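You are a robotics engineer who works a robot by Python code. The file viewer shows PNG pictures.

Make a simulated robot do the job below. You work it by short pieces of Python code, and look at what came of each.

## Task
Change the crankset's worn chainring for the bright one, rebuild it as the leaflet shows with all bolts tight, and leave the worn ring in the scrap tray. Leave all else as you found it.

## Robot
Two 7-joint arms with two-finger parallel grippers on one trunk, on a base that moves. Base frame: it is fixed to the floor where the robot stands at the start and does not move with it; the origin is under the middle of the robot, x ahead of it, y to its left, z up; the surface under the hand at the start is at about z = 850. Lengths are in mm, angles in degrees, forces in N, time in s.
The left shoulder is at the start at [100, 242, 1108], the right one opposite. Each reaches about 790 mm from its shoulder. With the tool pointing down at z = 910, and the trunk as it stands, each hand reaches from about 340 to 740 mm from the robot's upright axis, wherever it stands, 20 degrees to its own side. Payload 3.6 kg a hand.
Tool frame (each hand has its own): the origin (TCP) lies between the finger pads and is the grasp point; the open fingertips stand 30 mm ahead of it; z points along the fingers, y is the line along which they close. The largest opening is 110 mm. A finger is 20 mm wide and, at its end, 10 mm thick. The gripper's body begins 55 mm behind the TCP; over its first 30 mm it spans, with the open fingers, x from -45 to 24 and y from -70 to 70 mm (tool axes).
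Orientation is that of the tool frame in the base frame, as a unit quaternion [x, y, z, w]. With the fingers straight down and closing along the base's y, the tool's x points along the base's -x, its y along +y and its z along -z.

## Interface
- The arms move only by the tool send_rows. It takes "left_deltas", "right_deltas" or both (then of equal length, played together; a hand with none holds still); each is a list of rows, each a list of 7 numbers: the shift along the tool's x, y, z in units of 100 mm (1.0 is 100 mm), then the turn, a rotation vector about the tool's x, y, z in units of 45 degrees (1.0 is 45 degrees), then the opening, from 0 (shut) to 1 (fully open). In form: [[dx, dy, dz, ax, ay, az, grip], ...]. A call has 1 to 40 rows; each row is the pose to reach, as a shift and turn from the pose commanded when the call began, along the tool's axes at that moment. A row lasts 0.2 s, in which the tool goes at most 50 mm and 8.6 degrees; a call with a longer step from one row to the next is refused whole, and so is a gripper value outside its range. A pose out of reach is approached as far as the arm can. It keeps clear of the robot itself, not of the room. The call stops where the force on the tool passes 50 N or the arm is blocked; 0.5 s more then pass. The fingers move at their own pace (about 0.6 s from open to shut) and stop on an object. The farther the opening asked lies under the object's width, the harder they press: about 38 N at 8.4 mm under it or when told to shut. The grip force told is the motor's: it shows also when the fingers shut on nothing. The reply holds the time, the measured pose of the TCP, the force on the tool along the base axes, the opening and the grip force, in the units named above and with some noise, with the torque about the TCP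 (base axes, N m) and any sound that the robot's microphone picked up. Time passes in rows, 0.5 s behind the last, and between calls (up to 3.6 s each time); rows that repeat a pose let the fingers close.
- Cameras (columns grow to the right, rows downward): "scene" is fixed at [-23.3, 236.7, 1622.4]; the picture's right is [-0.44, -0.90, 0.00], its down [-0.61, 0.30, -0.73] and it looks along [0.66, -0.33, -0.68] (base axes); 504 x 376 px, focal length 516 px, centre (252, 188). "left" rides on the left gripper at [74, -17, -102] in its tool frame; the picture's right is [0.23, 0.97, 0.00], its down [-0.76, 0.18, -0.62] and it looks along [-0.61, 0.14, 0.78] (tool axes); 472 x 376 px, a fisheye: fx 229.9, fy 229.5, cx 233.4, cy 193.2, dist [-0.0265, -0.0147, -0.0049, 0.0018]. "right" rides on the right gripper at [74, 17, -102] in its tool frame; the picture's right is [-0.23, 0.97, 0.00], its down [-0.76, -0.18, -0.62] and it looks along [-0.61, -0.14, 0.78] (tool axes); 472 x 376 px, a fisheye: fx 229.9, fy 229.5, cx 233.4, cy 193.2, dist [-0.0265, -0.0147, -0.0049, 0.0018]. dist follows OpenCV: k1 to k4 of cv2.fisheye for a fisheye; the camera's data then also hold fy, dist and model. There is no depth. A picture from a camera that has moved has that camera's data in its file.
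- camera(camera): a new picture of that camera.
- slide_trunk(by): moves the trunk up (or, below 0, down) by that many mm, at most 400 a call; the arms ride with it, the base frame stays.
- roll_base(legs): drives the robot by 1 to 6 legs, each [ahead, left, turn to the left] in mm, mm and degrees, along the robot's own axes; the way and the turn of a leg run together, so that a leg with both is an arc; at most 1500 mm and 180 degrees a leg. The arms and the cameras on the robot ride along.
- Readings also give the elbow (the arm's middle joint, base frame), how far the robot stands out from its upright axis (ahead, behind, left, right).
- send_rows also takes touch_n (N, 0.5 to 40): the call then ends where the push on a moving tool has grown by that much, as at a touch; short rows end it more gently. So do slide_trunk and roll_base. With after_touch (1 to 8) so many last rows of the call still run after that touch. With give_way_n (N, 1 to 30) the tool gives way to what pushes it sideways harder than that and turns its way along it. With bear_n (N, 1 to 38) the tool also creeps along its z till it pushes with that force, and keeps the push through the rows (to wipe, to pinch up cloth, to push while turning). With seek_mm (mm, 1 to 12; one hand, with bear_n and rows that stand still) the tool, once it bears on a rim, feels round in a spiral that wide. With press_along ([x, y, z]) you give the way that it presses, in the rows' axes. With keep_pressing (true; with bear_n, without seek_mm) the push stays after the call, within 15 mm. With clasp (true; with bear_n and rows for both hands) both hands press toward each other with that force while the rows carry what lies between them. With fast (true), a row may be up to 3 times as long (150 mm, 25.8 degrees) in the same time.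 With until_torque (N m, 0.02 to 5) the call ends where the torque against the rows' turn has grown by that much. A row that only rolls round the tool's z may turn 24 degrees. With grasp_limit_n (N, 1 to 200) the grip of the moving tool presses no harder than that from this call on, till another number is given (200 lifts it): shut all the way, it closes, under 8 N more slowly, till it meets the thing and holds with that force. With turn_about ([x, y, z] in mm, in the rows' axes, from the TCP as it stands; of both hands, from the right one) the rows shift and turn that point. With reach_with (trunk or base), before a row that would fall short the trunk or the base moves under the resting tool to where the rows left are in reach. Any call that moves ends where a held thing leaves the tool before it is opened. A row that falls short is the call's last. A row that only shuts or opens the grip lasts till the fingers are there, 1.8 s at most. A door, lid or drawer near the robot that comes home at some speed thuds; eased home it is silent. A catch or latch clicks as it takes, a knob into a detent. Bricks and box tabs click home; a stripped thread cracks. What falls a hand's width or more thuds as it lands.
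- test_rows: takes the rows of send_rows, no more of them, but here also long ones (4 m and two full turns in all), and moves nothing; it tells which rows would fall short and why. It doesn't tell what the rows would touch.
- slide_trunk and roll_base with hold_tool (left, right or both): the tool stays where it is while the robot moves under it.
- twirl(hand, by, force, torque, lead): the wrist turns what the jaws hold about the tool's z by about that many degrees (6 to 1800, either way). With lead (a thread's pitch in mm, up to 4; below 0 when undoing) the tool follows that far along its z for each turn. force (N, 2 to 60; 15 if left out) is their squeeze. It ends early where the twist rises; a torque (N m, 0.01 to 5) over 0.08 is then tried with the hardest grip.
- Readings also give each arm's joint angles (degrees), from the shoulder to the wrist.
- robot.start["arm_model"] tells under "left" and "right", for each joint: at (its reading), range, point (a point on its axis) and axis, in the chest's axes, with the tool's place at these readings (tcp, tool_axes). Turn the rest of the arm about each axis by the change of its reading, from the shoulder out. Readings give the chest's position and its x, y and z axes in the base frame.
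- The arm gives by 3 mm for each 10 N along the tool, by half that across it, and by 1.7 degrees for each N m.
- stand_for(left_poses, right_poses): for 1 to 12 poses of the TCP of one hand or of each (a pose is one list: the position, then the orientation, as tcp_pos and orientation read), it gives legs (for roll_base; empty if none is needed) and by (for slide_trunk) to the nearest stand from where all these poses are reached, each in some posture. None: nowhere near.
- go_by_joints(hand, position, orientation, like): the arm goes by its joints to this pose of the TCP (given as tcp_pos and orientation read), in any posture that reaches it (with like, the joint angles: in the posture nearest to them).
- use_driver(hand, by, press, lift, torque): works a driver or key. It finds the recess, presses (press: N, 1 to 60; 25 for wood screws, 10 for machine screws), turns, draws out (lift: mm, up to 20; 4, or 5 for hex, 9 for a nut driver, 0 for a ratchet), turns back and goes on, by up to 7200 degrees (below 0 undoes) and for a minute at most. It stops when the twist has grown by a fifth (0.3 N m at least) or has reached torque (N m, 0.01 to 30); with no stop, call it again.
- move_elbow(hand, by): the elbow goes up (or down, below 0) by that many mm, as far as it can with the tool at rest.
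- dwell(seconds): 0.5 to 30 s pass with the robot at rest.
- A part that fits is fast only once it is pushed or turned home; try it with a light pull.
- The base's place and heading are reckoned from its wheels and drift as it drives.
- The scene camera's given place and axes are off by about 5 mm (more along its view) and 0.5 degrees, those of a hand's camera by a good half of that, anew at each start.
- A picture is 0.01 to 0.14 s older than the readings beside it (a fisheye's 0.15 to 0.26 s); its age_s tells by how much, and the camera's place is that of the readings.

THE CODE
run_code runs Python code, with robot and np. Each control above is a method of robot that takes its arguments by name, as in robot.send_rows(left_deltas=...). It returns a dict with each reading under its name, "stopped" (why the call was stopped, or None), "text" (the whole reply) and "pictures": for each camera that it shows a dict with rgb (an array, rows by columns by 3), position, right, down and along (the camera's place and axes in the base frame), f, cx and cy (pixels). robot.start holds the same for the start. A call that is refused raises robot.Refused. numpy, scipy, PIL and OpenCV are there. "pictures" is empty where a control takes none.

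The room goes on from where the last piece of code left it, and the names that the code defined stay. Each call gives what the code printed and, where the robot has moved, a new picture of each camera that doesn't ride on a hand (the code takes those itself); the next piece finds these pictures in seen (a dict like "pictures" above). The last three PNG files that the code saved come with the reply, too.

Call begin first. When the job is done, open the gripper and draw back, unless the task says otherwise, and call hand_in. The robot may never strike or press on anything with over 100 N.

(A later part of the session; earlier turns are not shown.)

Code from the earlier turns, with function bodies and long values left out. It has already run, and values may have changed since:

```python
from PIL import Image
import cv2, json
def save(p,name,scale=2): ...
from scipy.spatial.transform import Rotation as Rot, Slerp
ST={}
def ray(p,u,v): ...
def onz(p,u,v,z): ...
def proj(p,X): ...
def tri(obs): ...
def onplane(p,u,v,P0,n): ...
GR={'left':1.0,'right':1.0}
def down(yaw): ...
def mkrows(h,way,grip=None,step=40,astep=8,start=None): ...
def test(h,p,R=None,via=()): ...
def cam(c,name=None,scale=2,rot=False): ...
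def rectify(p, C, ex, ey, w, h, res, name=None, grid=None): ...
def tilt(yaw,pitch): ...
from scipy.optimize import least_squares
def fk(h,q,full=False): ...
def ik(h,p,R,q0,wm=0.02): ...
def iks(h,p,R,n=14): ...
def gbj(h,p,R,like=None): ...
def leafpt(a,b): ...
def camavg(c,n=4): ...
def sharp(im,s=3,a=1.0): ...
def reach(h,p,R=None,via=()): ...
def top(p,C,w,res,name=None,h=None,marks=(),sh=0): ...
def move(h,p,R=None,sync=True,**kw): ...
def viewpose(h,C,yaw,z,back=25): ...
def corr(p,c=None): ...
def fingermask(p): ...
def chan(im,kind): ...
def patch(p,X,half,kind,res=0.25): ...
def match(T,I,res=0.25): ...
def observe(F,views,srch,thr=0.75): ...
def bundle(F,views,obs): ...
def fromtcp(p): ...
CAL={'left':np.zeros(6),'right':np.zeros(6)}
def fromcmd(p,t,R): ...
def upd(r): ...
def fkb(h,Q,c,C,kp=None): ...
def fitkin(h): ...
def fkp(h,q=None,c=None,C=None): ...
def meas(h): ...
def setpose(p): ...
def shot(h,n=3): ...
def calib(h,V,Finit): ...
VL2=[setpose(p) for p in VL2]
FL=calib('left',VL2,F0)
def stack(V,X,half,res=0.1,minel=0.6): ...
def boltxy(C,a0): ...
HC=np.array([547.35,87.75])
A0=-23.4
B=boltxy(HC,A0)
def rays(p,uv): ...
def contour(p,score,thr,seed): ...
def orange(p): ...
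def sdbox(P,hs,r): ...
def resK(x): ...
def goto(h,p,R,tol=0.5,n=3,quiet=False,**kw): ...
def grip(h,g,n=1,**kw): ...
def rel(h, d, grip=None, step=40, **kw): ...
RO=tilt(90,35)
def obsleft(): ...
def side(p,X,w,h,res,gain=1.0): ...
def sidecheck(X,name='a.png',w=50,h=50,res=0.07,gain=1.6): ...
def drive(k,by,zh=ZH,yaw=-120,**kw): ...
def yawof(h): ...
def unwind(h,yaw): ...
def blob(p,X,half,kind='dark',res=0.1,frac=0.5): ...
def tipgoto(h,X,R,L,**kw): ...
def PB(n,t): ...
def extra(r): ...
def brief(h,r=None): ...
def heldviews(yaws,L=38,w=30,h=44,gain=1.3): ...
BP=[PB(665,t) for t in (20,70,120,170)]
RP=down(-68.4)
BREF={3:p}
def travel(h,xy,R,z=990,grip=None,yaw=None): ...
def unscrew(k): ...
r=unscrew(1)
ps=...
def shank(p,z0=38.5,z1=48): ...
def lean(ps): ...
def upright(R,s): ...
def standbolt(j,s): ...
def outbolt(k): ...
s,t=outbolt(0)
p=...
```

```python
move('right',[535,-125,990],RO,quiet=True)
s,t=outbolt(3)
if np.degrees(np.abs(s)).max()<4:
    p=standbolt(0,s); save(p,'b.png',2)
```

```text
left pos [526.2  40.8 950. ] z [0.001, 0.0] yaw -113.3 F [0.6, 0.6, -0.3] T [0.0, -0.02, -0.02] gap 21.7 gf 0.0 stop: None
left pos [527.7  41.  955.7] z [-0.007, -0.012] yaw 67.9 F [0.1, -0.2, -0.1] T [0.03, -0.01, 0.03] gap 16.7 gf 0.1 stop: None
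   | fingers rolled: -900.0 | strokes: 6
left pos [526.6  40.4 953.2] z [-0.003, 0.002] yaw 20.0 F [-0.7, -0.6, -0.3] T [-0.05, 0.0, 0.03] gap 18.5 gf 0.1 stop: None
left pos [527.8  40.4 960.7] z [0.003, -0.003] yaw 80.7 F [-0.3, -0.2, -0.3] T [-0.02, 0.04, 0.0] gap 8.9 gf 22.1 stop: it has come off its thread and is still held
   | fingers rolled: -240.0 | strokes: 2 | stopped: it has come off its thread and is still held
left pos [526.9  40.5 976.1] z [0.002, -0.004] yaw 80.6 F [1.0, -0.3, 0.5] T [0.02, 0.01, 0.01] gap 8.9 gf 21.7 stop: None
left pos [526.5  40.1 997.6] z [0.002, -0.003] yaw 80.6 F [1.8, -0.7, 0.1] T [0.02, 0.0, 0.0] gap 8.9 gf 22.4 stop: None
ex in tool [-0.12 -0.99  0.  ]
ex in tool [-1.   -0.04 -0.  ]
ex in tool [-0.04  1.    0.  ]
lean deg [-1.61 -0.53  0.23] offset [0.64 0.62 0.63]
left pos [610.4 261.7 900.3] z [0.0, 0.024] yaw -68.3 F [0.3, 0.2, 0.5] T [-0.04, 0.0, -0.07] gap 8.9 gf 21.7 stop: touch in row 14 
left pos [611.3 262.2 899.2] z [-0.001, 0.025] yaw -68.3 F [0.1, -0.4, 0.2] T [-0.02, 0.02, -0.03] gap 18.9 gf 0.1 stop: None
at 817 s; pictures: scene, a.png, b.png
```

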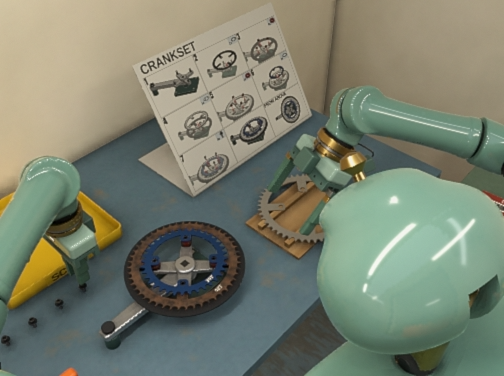

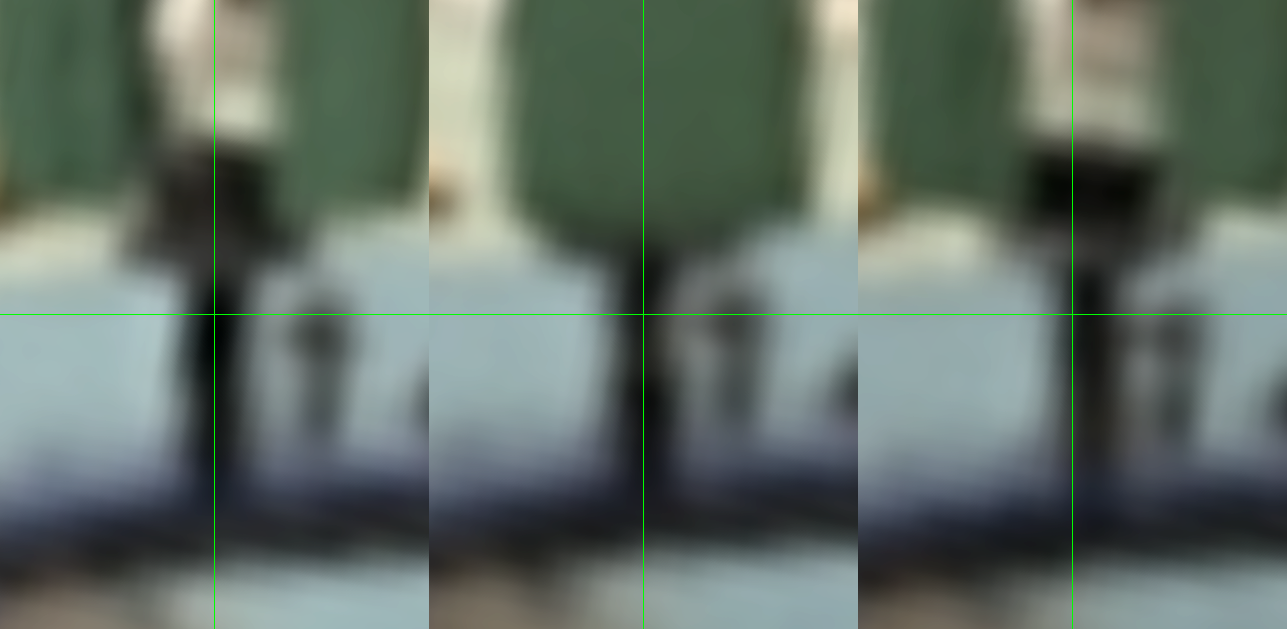

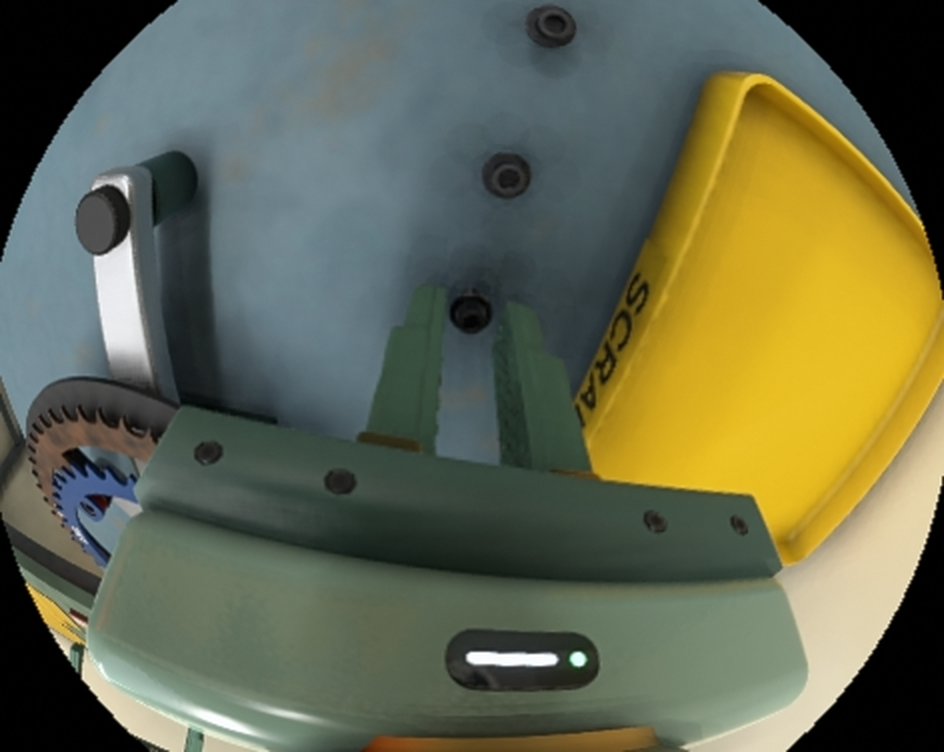

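```python
tp,R=viewpose('left',HC,-68,975,48)
travel('left',tp,R,z=985); move('left',tp,R,grip=1.0,quiet=True)
p=shot('left',5); U1=p
top(corr(p),[*HC,916.5],170,0.15,'a.png',sh=4,marks=[(*b,0) for b in B])
move('left',[480,330,1100],down(-68),quiet=True)
fitkin('left')
VR2=[shot('right')]
move('right',[540,-60,1020],down(70),quiet=True)
for yw,bk,z in ((90,50,980),(135,50,980),(180,50,980),(225,50,985),(180,0,1060),(90,30,1040),(45,50,985),(0,50,985),(-45,50,990)):
    tp,R=viewpose('right',HC,yw,z,bk)
    if reach('right',tp,R):
        move('right',tp,R,quiet=True); VR2.append(shot('right'))
for tp,R in(([510,60,985.],tilt(45,22)),([535,30,985.],tilt(90,20))):
    if reach('right',tp,R):
        move('right',tp,R,quiet=True); VR2.append(shot('right'))
fitkin('right'); VR2=[setpose(p) for p in VR2]
FR=calib('right',VR2,FL)
```

```text
left 188 pos rms before [0.79 0.71 0.89] mean [-0.41 -0.21  0.41] after [0.74 0.69 0.85] ang [0.08 0.08 0.08]
NOT IN REACH: right hand would fall short: row 5 (row 5: joint 2 at its end (1 is at the shoulder); short by 16.0 mm and 15.0 degrees; no clear posture reaches the last pose from here; it does with the base 100.0 mm ahead and 0.0 to the left; it does with the tool turned by [11.0, -11.0, 0.0] degrees about the base axes; with reach_with the robot looks for a place from which the rows are in reach)
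right 33 pos rms before [0.9  0.85 0.88] mean [-0.57 -0.19  0.95] after [0.85 0.84 0.87] ang [0.06 0.07 0.07]
right 108 rms 0.38843244516589126 [ 1.73  0.33 -1.16 -1.05  0.25  0.5 ]
  hub [544.88  91.94 908.15] 10
  36T [485.86  61.98 920.11] 9
  48T [470.16  64.74 912.74] 7
  end [480.48 264.64 883.02] 0
  b-21 [608.02  55.04 919.89] 7
  b69 [567.34 157.47 919.1 ] 6
  b159 [481.24 115.72 919.  ] 7
  b249 [522.66  25.69 919.25] 8
  view 1 11 [0.53 0.38] [0.25 0.25]
  view 2 11 [ 0.34 -0.5 ] [0.24 0.18]
  view 3 13 [-0.28 -0.15] [0.16 0.16]
  view 4 13 [-0.53  0.02] [0.25 0.2 ]
  view 5 12 [ 0.   -0.06] [0.08 0.18]
  view 6 11 [-0.02 -0.05] [0.25 0.13]
  view 7 11 [-0.18  0.06] [0.24 0.18]
  view 8 12 [0.3  0.39] [0.29 0.26]
  view 9 8 [-0.36  0.3 ] [0.29 0.4 ]
  view 10 6 [ 0.45 -0.45] [0.23 0.3 ]
at 849 s; pictures: scene, a.png
```

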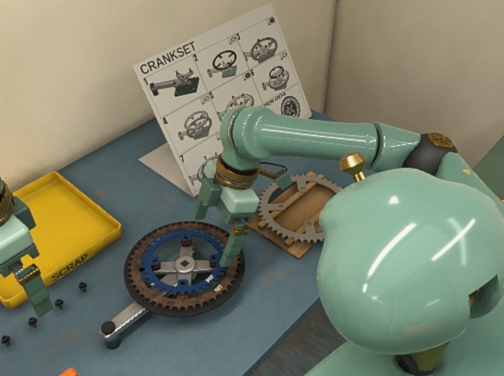

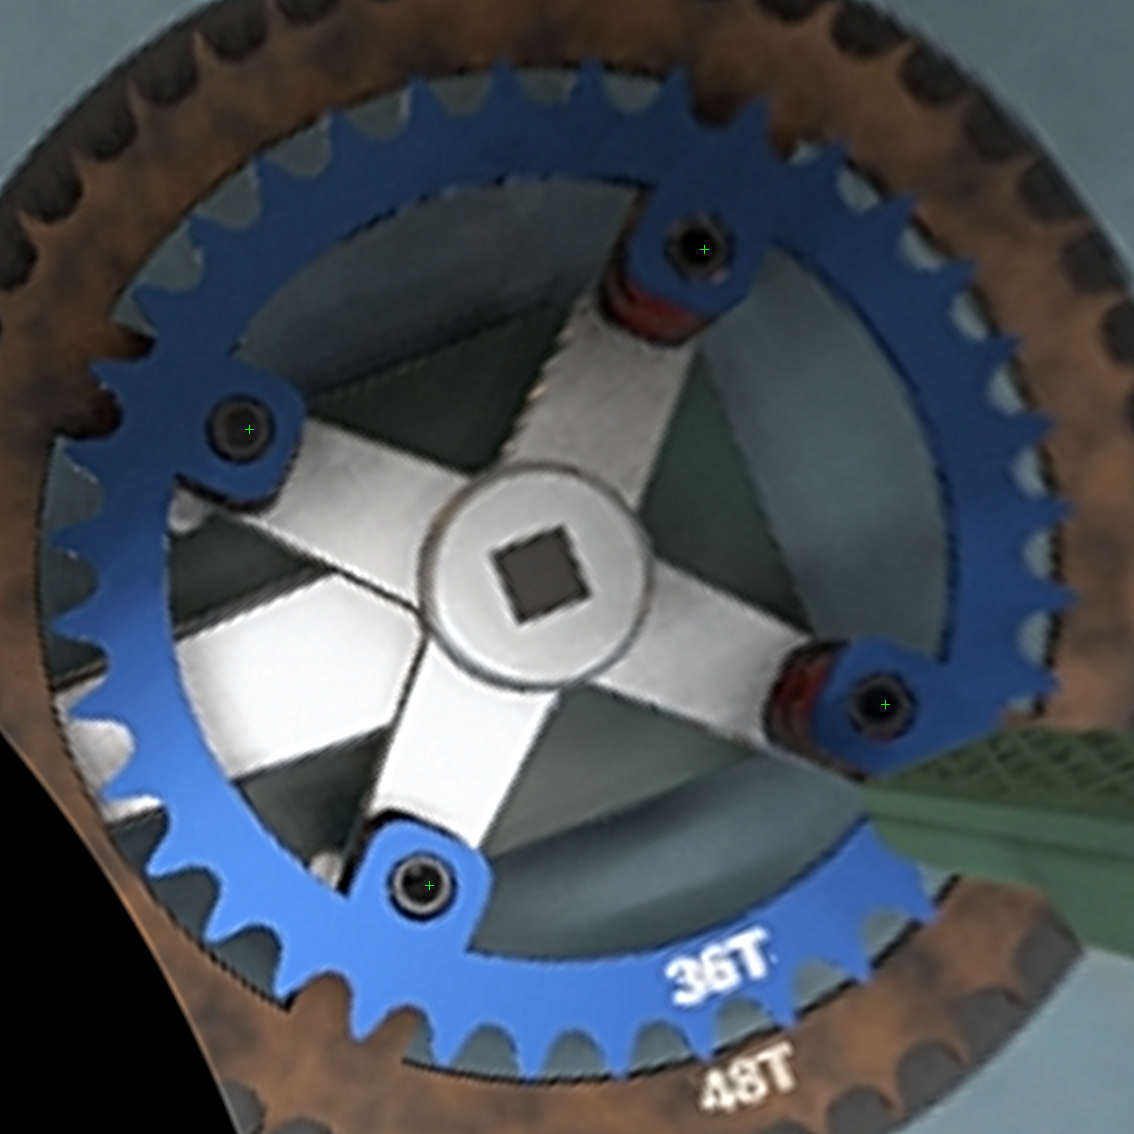

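```python
def pol(r,a,C=None): return (HC if C is None else np.array(C[:2]))+r*np.array([np.cos(np.radians(a)),np.sin(np.radians(a))])
RB=down(21.6)
move('right',[*B[3],985],down(66.6),grip=0.0,quiet=True)
goto('right',[*B[3],954],down(66.6),step=15,tol=1)
zs=[]
for i in range(2):
    r=rel('right',[0,0,-11 if i==0 else -7],step=0.7,touch_n=2); zs.append(meas('right')[0][2]); rel('right',[0,0,4],quiet=True)
print(zs)
rel('right',[0,0,15],quiet=True)
GB=pol(67.2,-68.4)
goto('right',[*GB,957],RB,grip=0.27,step=15)
p=shot('right'); save(p,'a.png',2.5); 
top(corr(p),[*HC,918],170,0.15,'b.png',sh=4,marks=[(*b,0) for b in B]);
```

```text
right pos [526.4  40.4 954.8] z [0.003, 0.004] yaw 66.6 F [0.0, -0.6, -0.4] T [-0.02, -0.03, -0.03] gap 0.0 gf 27.4 stop: None
right pos [525.6  41.2 948. ] z [0.003, 0.002] yaw 66.7 F [-0.9, -0.7, 0.8] T [-0.03, 0.03, -0.01] gap 0.0 gf 27.2 stop: touch in row 12 
right pos [525.2  40.2 946.9] z [0.004, 0.003] yaw 66.7 F [0.3, 0.6, 1.5] T [0.01, -0.02, -0.01] gap 0.0 gf 28.2 stop: touch in row 7 (
[np.float64(948.0291437666692), np.float64(946.8561286552963)]
right pos [572.   25.9 957.2] z [0.002, -0.001] yaw 21.6 F [-0.7, 0.5, -0.2] T [-0.02, 0.02, 0.01] gap 30.2 gf 0.1 stop: None
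at 865 s; pictures: scene, a.png, b.png
```

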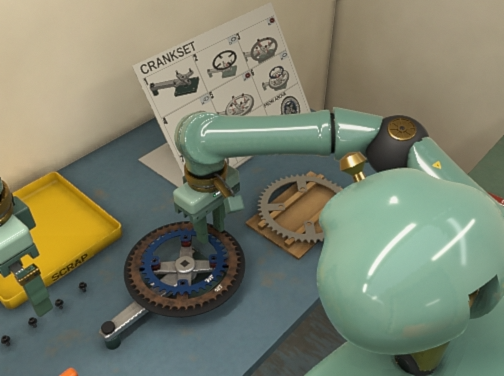

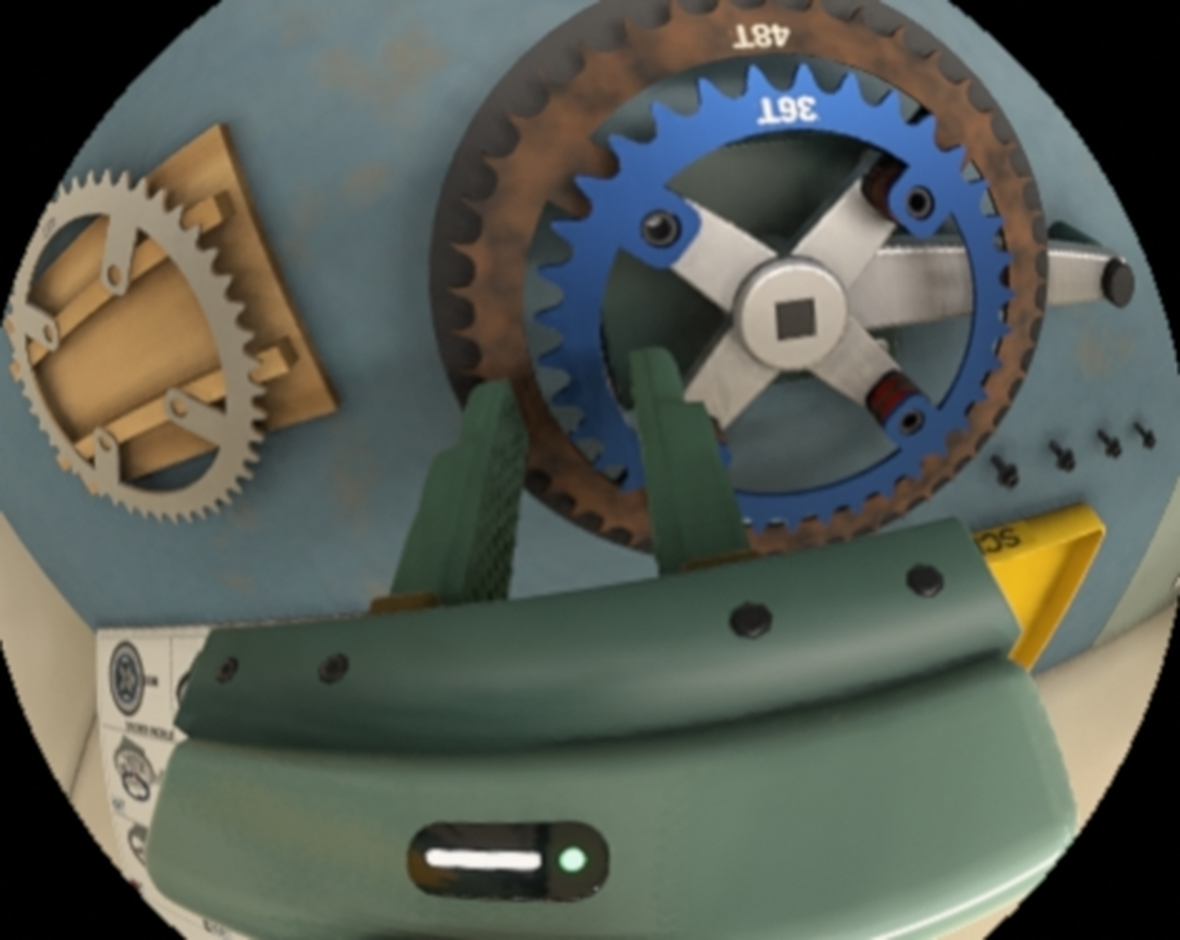

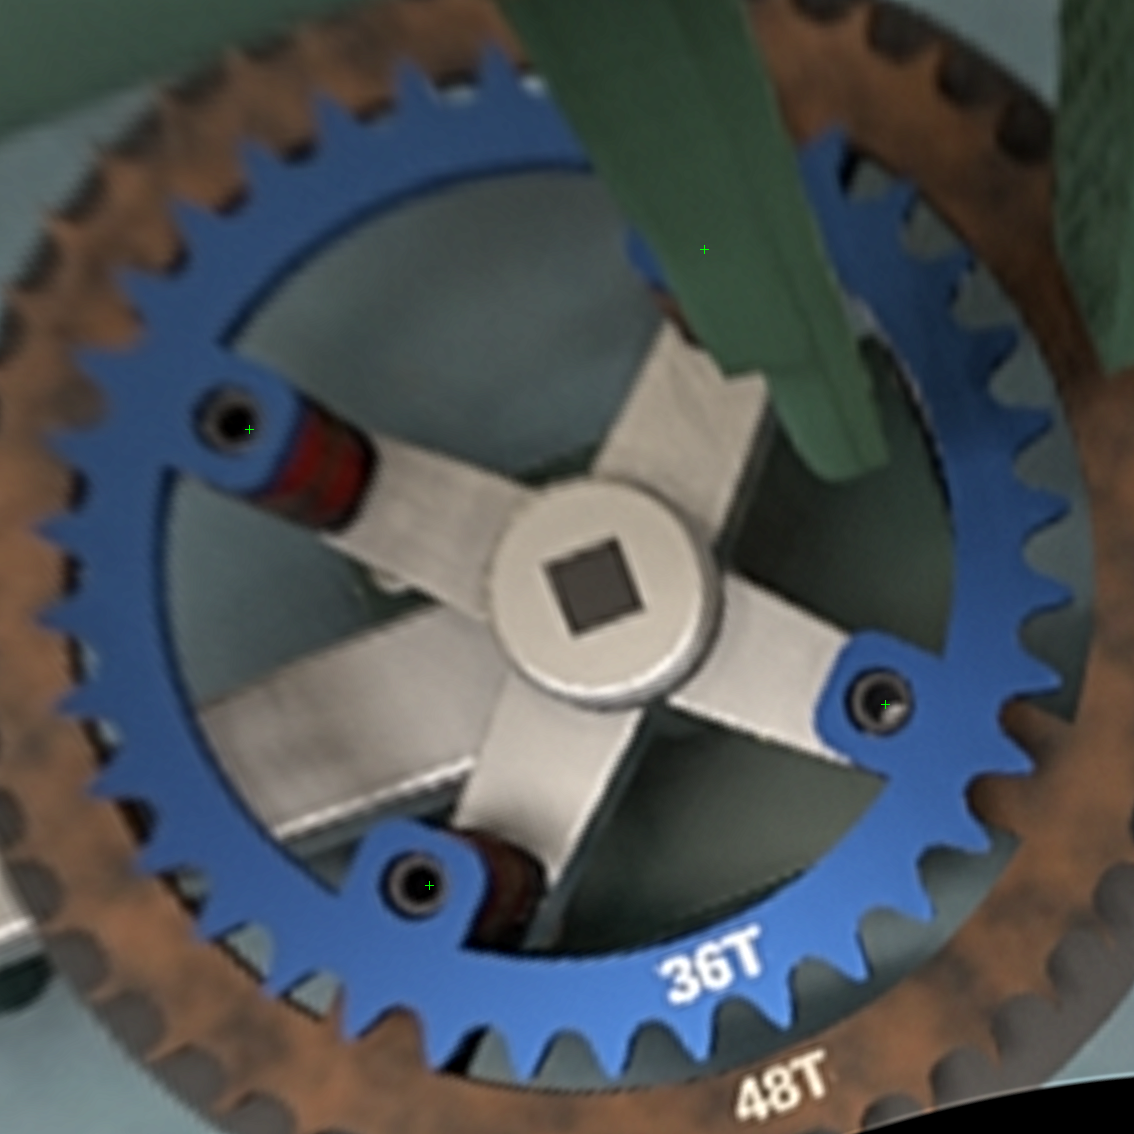

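```python
ZB=917.1
def bundle(F,views,obs):
    zi=[(k,ZB) for k,f in enumerate(F) if f['n']=='36T']+[(k,ZB-0.9) for k,f in enumerate(F) if f['kind']=='blue']
    def res(x):
        c={'left':x[:6],'right':x[6:12]}; cv=[corr(p,c[p['hand']]) for p in views]; Xs=x[12:].reshape(-1,3)
        r=[proj(cv[j],Xs[k])-uv for k,j,uv,s in obs]
        pri=np.r_[x[:3]/3,x[3:6]/0.6,x[6:9]/3,x[9:12]/0.6]*0.6
        zz=np.repeat([(Xs[k,2]-z)*0.8 for k,z in zi],4)
        return np.r_[np.concatenate(r),pri,(x[12:]-x0[12:])*0.003,zz]
    x0=np.r_[CAL['left'],CAL['right'],np.concatenate([f['X'] for f in F])]
    s=least_squares(res,x0,loss='soft_l1',f_scale=0.5)
    CAL['left'],CAL['right']=s.x[:6],s.x[6:12]
    for k,f in enumerate(F): f['X']=s.x[12+3*k:15+3*k]
    return s.fun[:2*len(obs)].reshape(-1,2)
CALold=dict(CAL)
RG0=p
VR2=[setpose(v) for v in VR2+[RG0]]; VL2=[setpose(v) for v in VL2+[U1]]
Fi=[f for f in FL if f['n']!='end']
FR=calib('right',VR2,Fi); FL2=calib('left',VL2,Fi)
a=top(corr(RG0),[*HC,ZB],130,0.2,marks=[(*b,0) for b in B]); b=top(corr(U1),[*HC,ZB],130,0.2,marks=[(*b,0) for b in B]); Image.fromarray(np.hstack([a,b])).save('a.png')
```

```text
right 119 rms 0.4315881508230472 [ 2.38 -1.81  2.08 -0.93 -0.17  0.67]
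  hub [545.05  92.22 905.43] 10
  36T [487.13  60.78 917.28] 10
  48T [469.5   65.55 909.98] 8
  b-21 [607.89  54.93 916.26] 7
  b69 [567.39 156.81 916.16] 6
  b159 [482.46 115.53 916.32] 9
  b249 [524.48  24.98 916.31] 9
  b2 [609.88  85.31 916.25] 6
  view 1 11 [0.49 0.47] [0.23 0.31]
  view 2 11 [ 0.3  -0.39] [0.2 0.2]
  view 3 13 [-0.31 -0.06] [0.16 0.24]
  view 4 13 [-0.48  0.09] [0.27 0.22]
  view 5 12 [-0.09 -0.17] [0.17 0.19]
  view 6 11 [-0.06  0.1 ] [0.28 0.18]
  view 7 11 [-0.12  0.14] [0.29 0.2 ]
  view 8 12 [0.38 0.53] [0.32 0.25]
  view 9 8 [-0.66 -0.24] [0.32 0.21]
  view 10 7 [ 0.32 -0.97] [0.22 0.27]
  view 11 10 [ 0.26 -0.07] [0.31 0.24]
left 148 rms 0.5404126442901024 [-0.39 -0.24 -3.98 -0.01 -0.07 -0.01]
  hub [545.85  88.88 905.25] 13
  36T [484.32  57.72 917.08] 10
  48T [465.82  66.24 909.55] 10
  b-21 [613.22  58.57 916.24] 9
  b69 [565.48 159.96 916.09] 10
  b159 [474.3  118.72 915.93] 11
  b249 [523.98  17.11 916.21] 10
  b2 [612.29  90.23 916.02] 12
  view 0 11 [-0.68  0.26] [0.28 0.18]
  view 1 11 [ 0.23 -0.06] [0.24 0.19]
  view 2 12 [ 0.35 -0.55] [0.18 0.23]
  view 3 8 [-0.05 -0.13] [0.14 0.18]
  view 4 12 [-0.16 -0.07] [0.28 0.19]
  view 5 13 [ 1.03 -0.9 ] [0.28 0.36]
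  view 6 12 [-0.21  0.8 ] [0.21 0.35]
  view 7 12 [0.13 0.47] [0.23 0.24]
  view 8 11 [-0.31 -0.02] [0.28 0.13]
  view 9 9 [-0.08 -0.49] [0.15 0.21]
  view 10 4 [-0.14  0.4 ] [0.48 0.34]
  view 11 9 [-0.06  0.72] [0.58 0.69]
  view 12 13 [ 0.08 -0.35] [0.12 0.18]
  view 13 11 [-0.37  0.52] [0.37 0.25]
at 865 s; pictures: a.png
```

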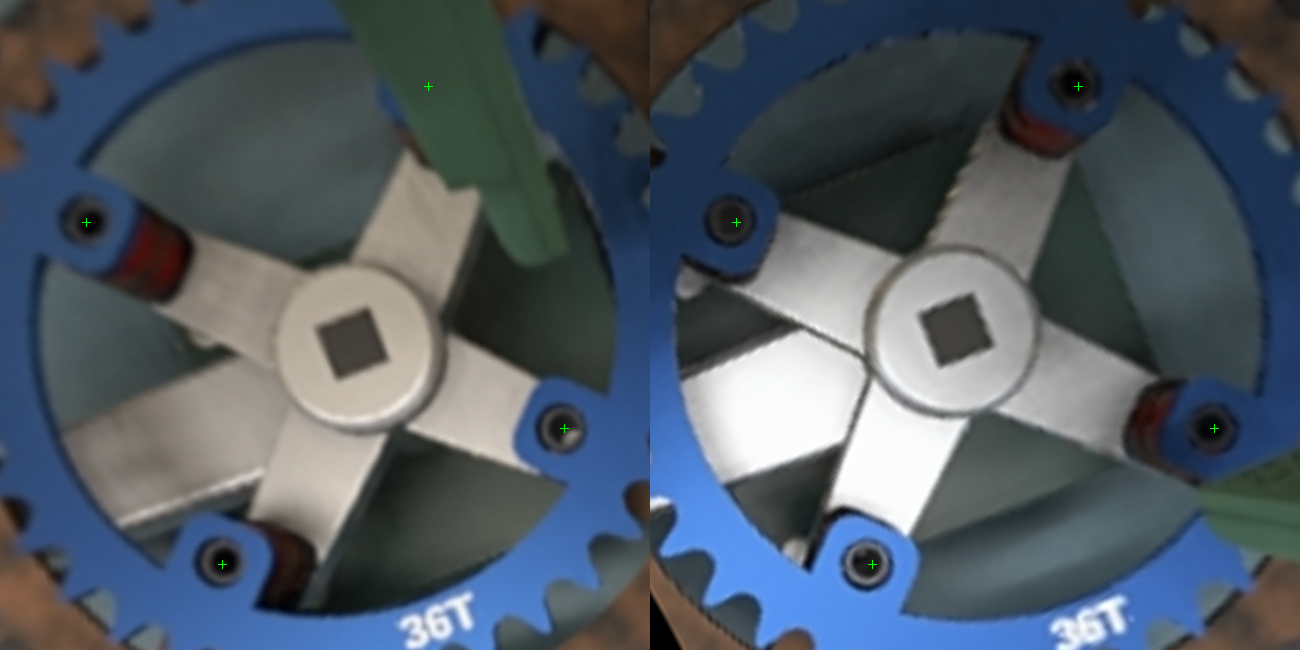

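```python
HC=np.array([547.65,88.3]); B=boltxy(HC,A0); GB=pol(67.2,-68.4)
goto('right',[*GB,950],RB,step=4,quiet=True)
r=goto('right',[*GB,942.5],RB,step=2,touch_n=3,tol=0.6)
RG1=shot('right')
grip('right',0.0,2,grasp_limit_n=6)
grip('right',0.0,3,grasp_limit_n=200)
RG2=shot('right',5); save(RG2,'a.png',2.5); print(RG2['T'],ST['right_joint angles'])
```

```text
right pos [572.3  26.  942.6] z [-0.003, -0.002] yaw 21.6 F [0.1, -0.2, 0.1] T [-0.04, 0.02, -0.02] gap 30.2 gf 0.0 stop: None
right pos [572.5  25.7 943.1] z [0.001, -0.0] yaw 21.5 F [0.5, -1.6, 0.1] T [-0.08, -0.02, 0.11] gap 17.5 gf 7.9 stop: None
right pos [572.5  25.9 942.6] z [-0.002, -0.0] yaw 21.6 F [1.2, -2.4, 1.4] T [-0.04, 0.04, 0.11] gap 16.9 gf 37.8 stop: None
[572.29  26.14 942.74] [114.6, -0.2, -102.3, 63.1, 137.3, -101.7, 71.2]
at 872 s; pictures: scene, a.png
```

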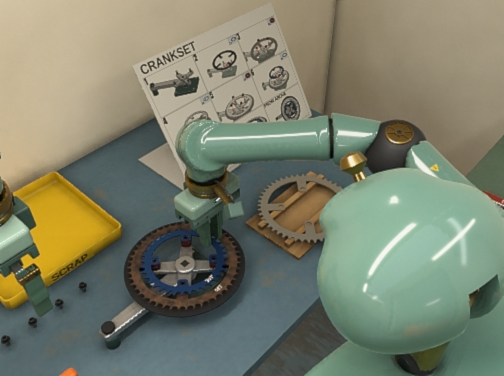

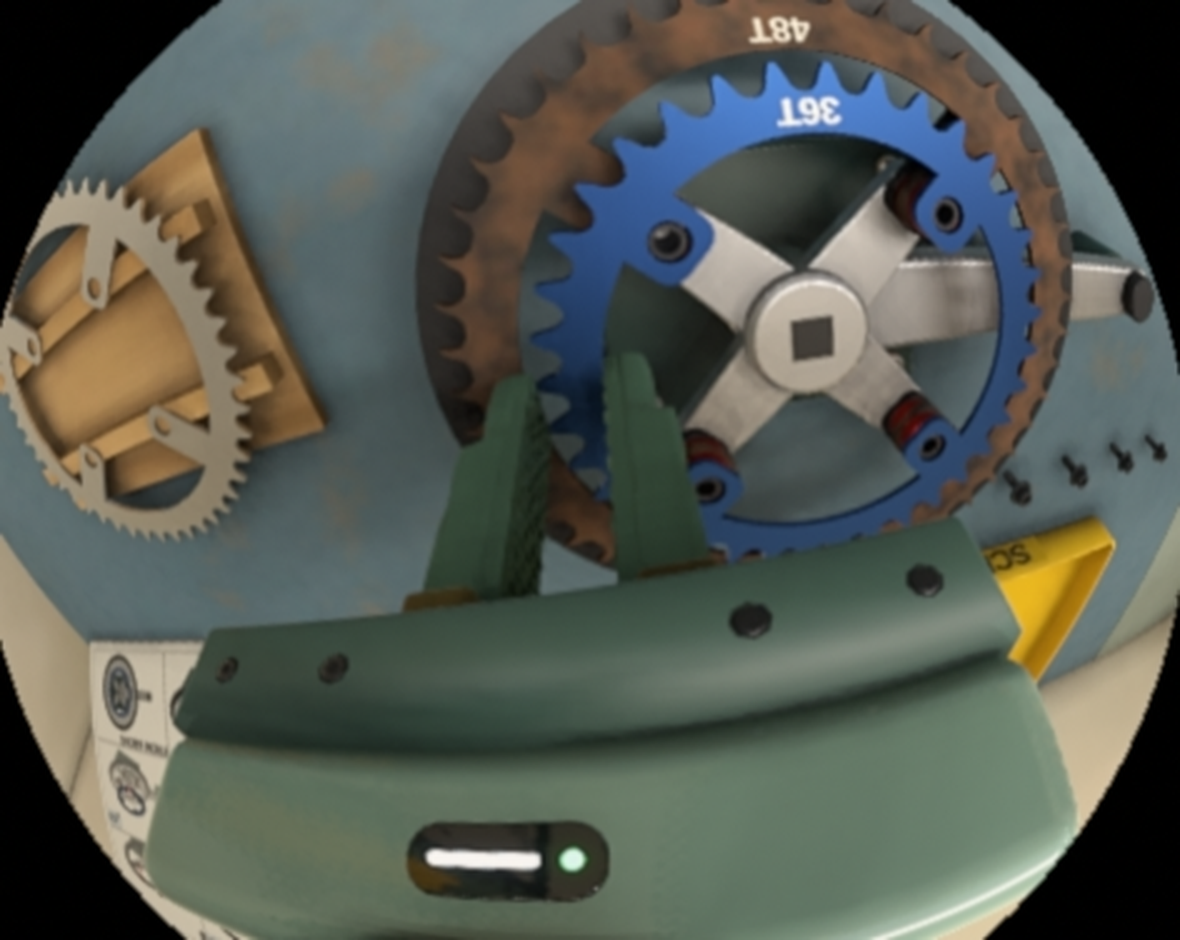

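```python
rel('right',[0.2,-0.45,0.3],hold=2)
RG3=shot('right',5); print(RG3['T'])
rel('right',[0,0,6],step=0.5,touch_n=5,hold=2)
RG4=shot('right',5); save(RG4,'a.png',2.5); print(RG4['T'])
```

```text
right pos [572.2  25.5 942.4] z [0.001, -0.001] yaw 21.5 F [2.3, -0.9, 0.3] T [-0.02, -0.06, 0.0] gap 16.9 gf 37.8 stop: None
[572.13  25.67 942.55]
right pos [572.7  25.3 948.7] z [-0.0, -0.001] yaw 21.5 F [0.0, 0.4, -0.6] T [-0.03, 0.01, -0.01] gap 16.9 gf 37.5 stop: None
[572.55  25.62 948.71]
at 877 s; pictures: scene, a.png
```

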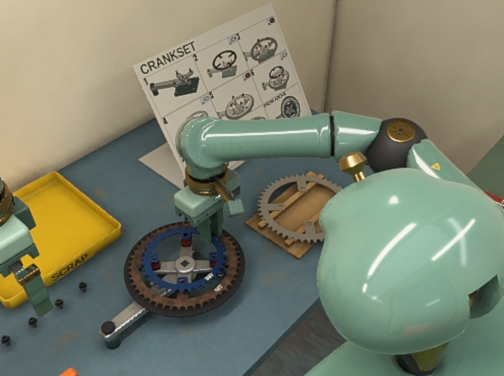

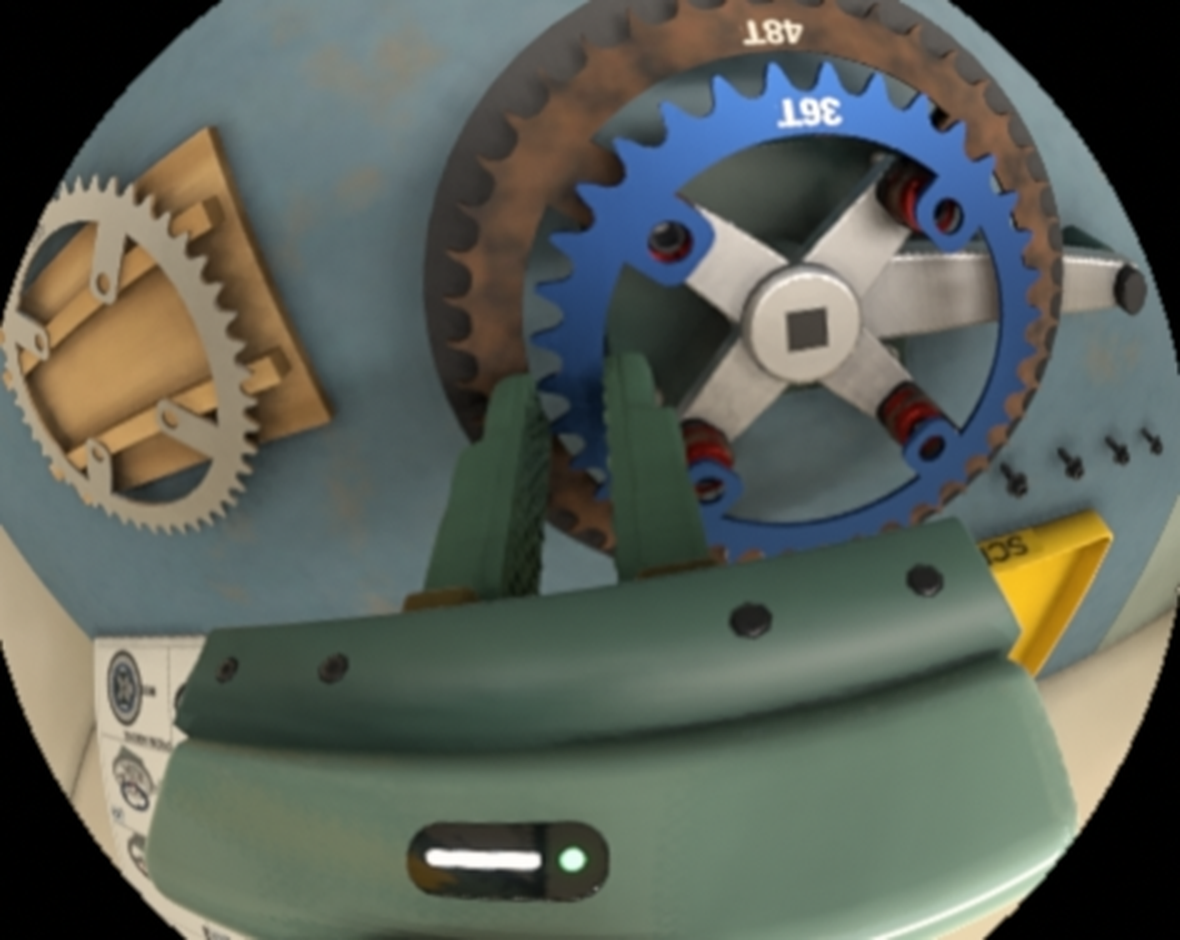

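```python
rel('right',[0,0,10],step=3,quiet=True); RG5=shot('right',5)
rel('right',[0,0,50],step=10,quiet=True)
PARK=np.r_[PB(465,-630),990]
if reach('right',PARK,RB): move('right',PARK,RB,step=25)
p=shot('right'); save(p,'a.png',2)
tp,R=viewpose('left',HC,-68,975,48)
move('left',[tp[0],tp[1],1020],R,quiet=True); move('left',tp,R,quiet=True)
p=shot('left',5); U2=p
top(corr(p),[*HC,914],230,0.2,'b.png',sh=4,marks=[(*b,0) for b in B]); save(p,'c.png',2.5)
```

```text
right pos [ 662.  -414.5  989.6] z [-0.0, -0.001] yaw 21.6 F [0.3, 0.0, -1.0] T [0.0, -0.01, -0.02] gap 16.9 gf 38.4 stop: None
at 887 s; pictures: scene, a.png, b.png, c.png
```

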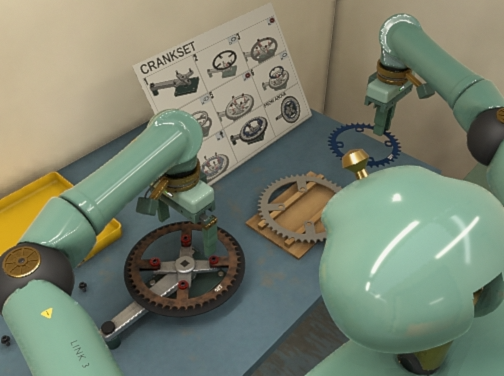

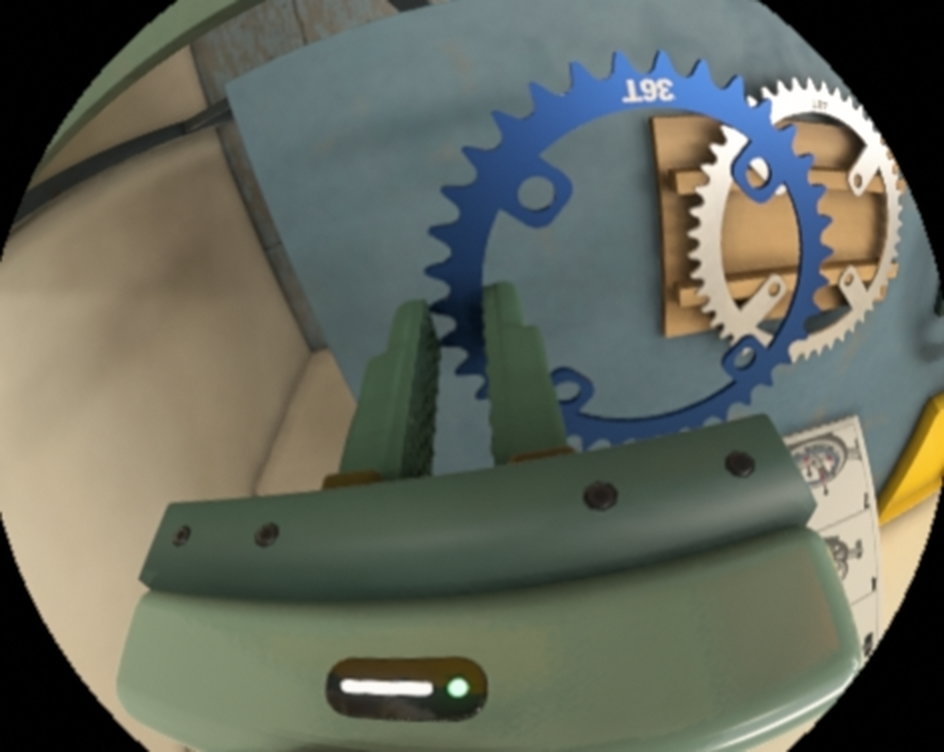

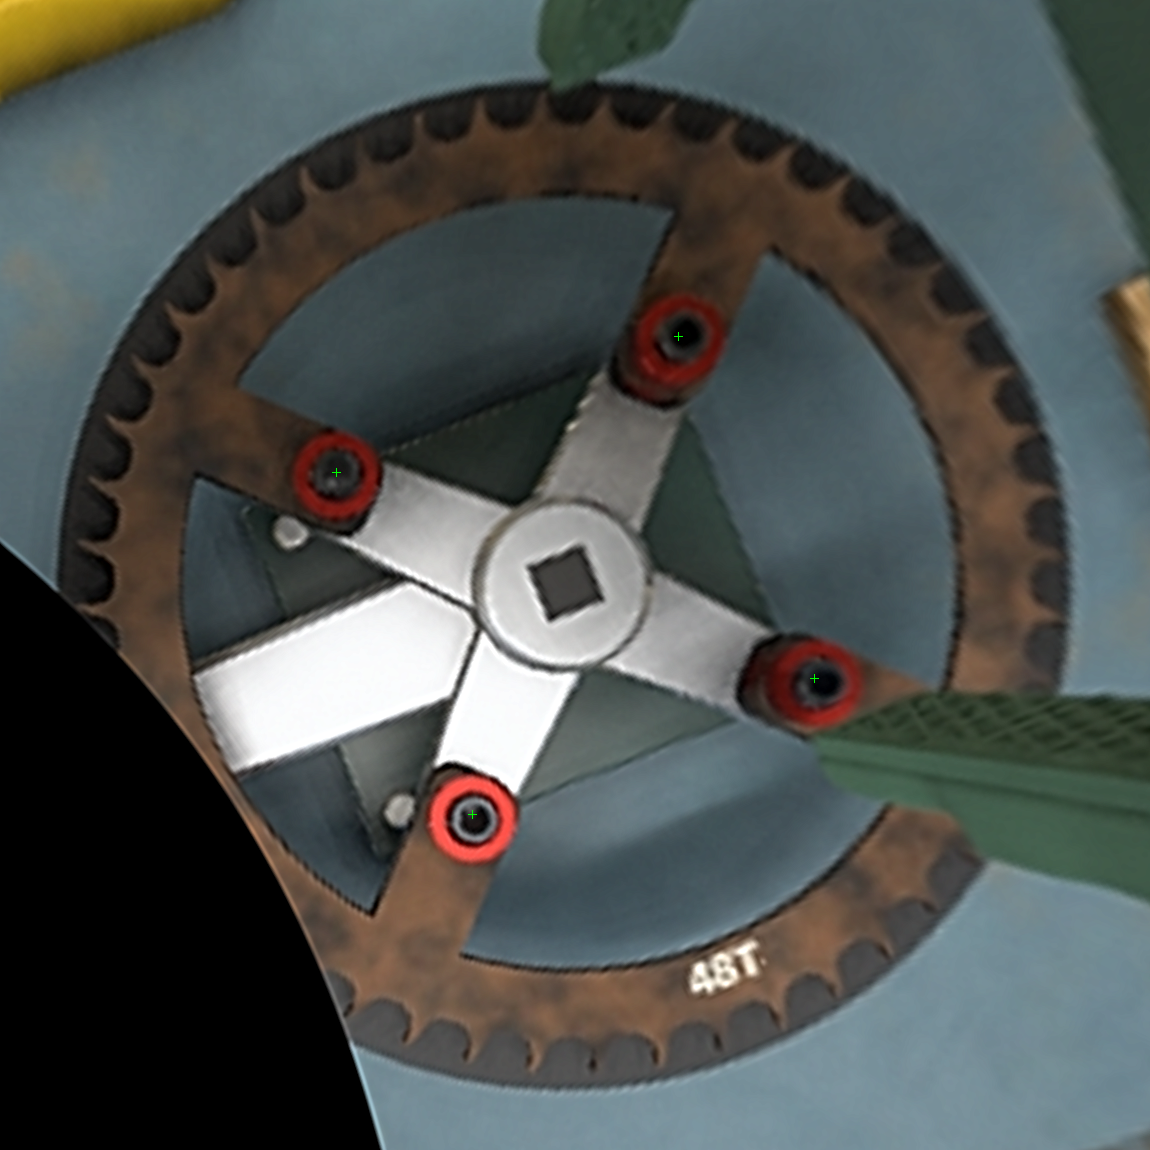

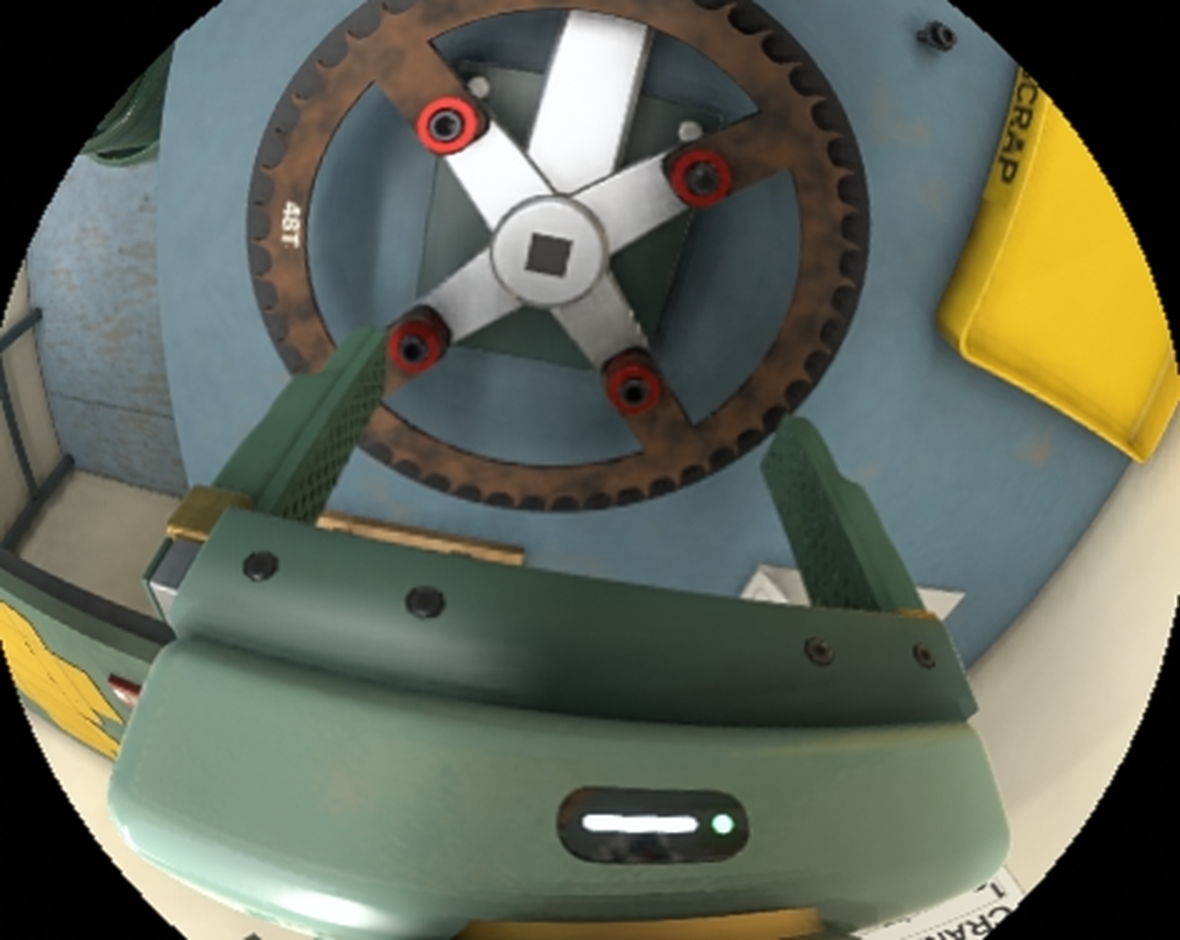

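```python
SY={0:-113.4,1:-23.4,2:-113.4,3:-23.4}
SP=[PB(600,t) for t in (45,95,145,195)]
SG={};SU={};SREF={}
def getspacer(k):
    R=down(SY[k])
    travel('left',B[k],R,z=975,grip=0.25,yaw=SY[k])
    goto('left',[*B[k],952],R,step=15,quiet=True,tol=0.7)
    r=goto('left',[*B[k],941.3],R,step=2,touch_n=3,tol=0.5)
    grip('left',0.0,2,grasp_limit_n=15)
    SG[k]=shot('left',4)
    r=rel('left',[0,0,10],step=0.8,touch_n=4)
    SU[k]=shot('left',4)
    return r
def crop(p,X,half=28,S=8):
    uv=proj(corr(p),X); M=np.array([[S,0,(half-uv[0])*S],[0,S,(half-uv[1])*S]],np.float32)
    return np.clip(cv2.warpAffine(p['rgb'],M,(2*half*S,2*half*S),flags=cv2.INTER_CUBIC)*1.5,0,255).astype(np.uint8)
def tipcrop(p,half=36,S=8): return crop(p,p['T']+p['R'].apply([0,0,30]),half,S)
getspacer(2)
Image.fromarray(np.hstack([tipcrop(SG[2]),tipcrop(SU[2])])).save('a.png')
```

```text
left pos [499.2 108.7 940.4] z [-0.003, -0.001] yaw -113.3 F [0.0, 0.4, -0.6] T [-0.01, -0.01, -0.03] gap 27.3 gf 0.1 stop: None
left pos [499.5 109.  940.9] z [-0.005, -0.001] yaw -113.5 F [0.1, 0.3, 0.5] T [0.04, -0.03, 0.01] gap 15.9 gf 14.6 stop: None
left pos [499.8 107.5 951.9] z [-0.005, -0.001] yaw -113.5 F [-0.3, 0.4, -0.6] T [0.01, 0.0, -0.01] gap 15.9 gf 14.3 stop: None
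at 900 s; pictures: scene, a.png
```

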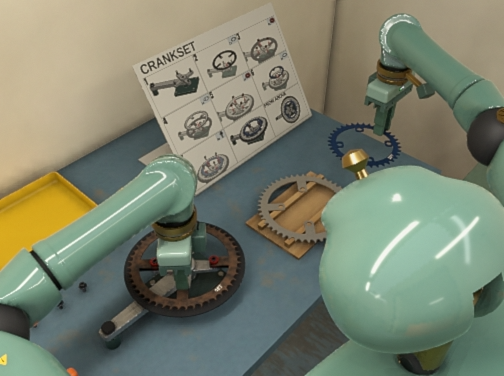

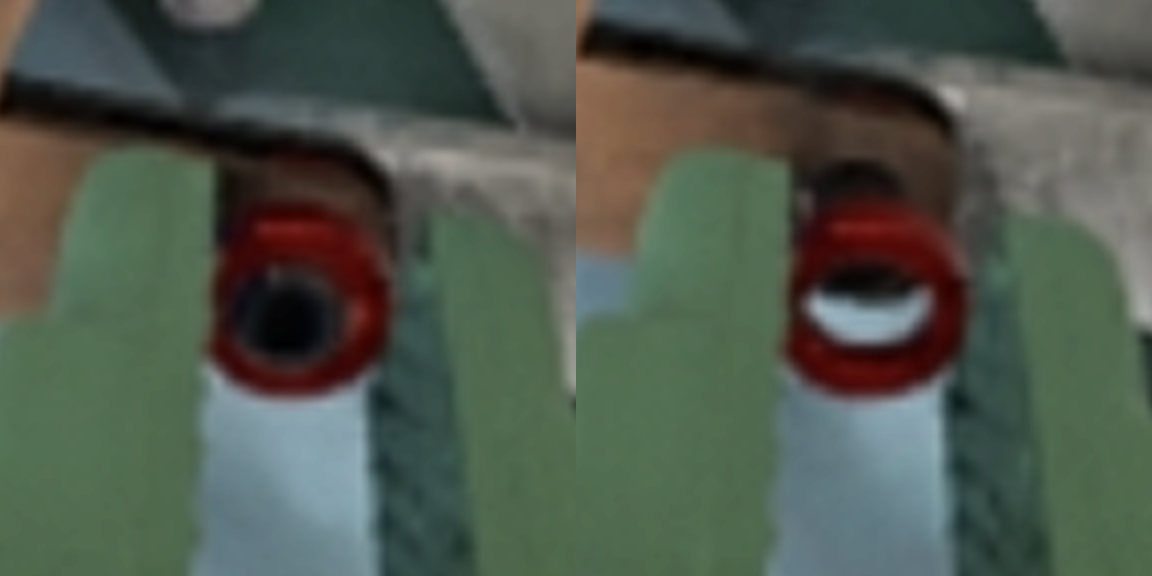

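```python
def putspacer(j):
    travel('left',SP[j],RP,z=965,yaw=-68)
    goto('left',[*SP[j],888],RP,step=20,tol=1.5,quiet=True)
    r=rel('left',[0,0,-10],step=0.7,touch_n=2)
    assert r['stopped']
    grip('left',0.25,2)
    SREF[j]=shot('left',4)
    rel('left',[0,0,30],step=10,quiet=True)
putspacer(3)
getspacer(1)
Image.fromarray(np.hstack([tipcrop(SREF[3],25),tipcrop(SG[1],25),tipcrop(SU[1],25)])).save('a.png')
```

```text
left pos [485.2 401.5 880.4] z [-0.004, 0.001] yaw -68.4 F [0.4, 0.2, 0.4] T [-0.05, 0.02, 0.04] gap 15.9 gf 14.0 stop: touch in row 14 
left pos [484.9 402.1 880.3] z [-0.004, 0.002] yaw -68.5 F [0.3, -0.2, 0.1] T [-0.02, -0.03, 0.0] gap 26.8 gf 0.2 stop: None
left pos [567.2 136.1 941.9] z [0.002, -0.005] yaw -23.6 F [-0.2, 1.9, -0.2] T [-0.01, 0.02, 0.0] gap 26.8 gf 0.1 stop: None
left pos [567.3 135.8 941.9] z [-0.001, -0.006] yaw -23.6 F [-0.5, -1.2, -0.3] T [-0.06, 0.0, 0.0] gap 16.1 gf 14.2 stop: None
left pos [567.8 136.2 951.8] z [0.0, -0.005] yaw -23.5 F [0.6, 0.1, 0.0] T [-0.03, -0.02, -0.01] gap 16.1 gf 14.4 stop: None
at 924 s; pictures: scene, a.png
```

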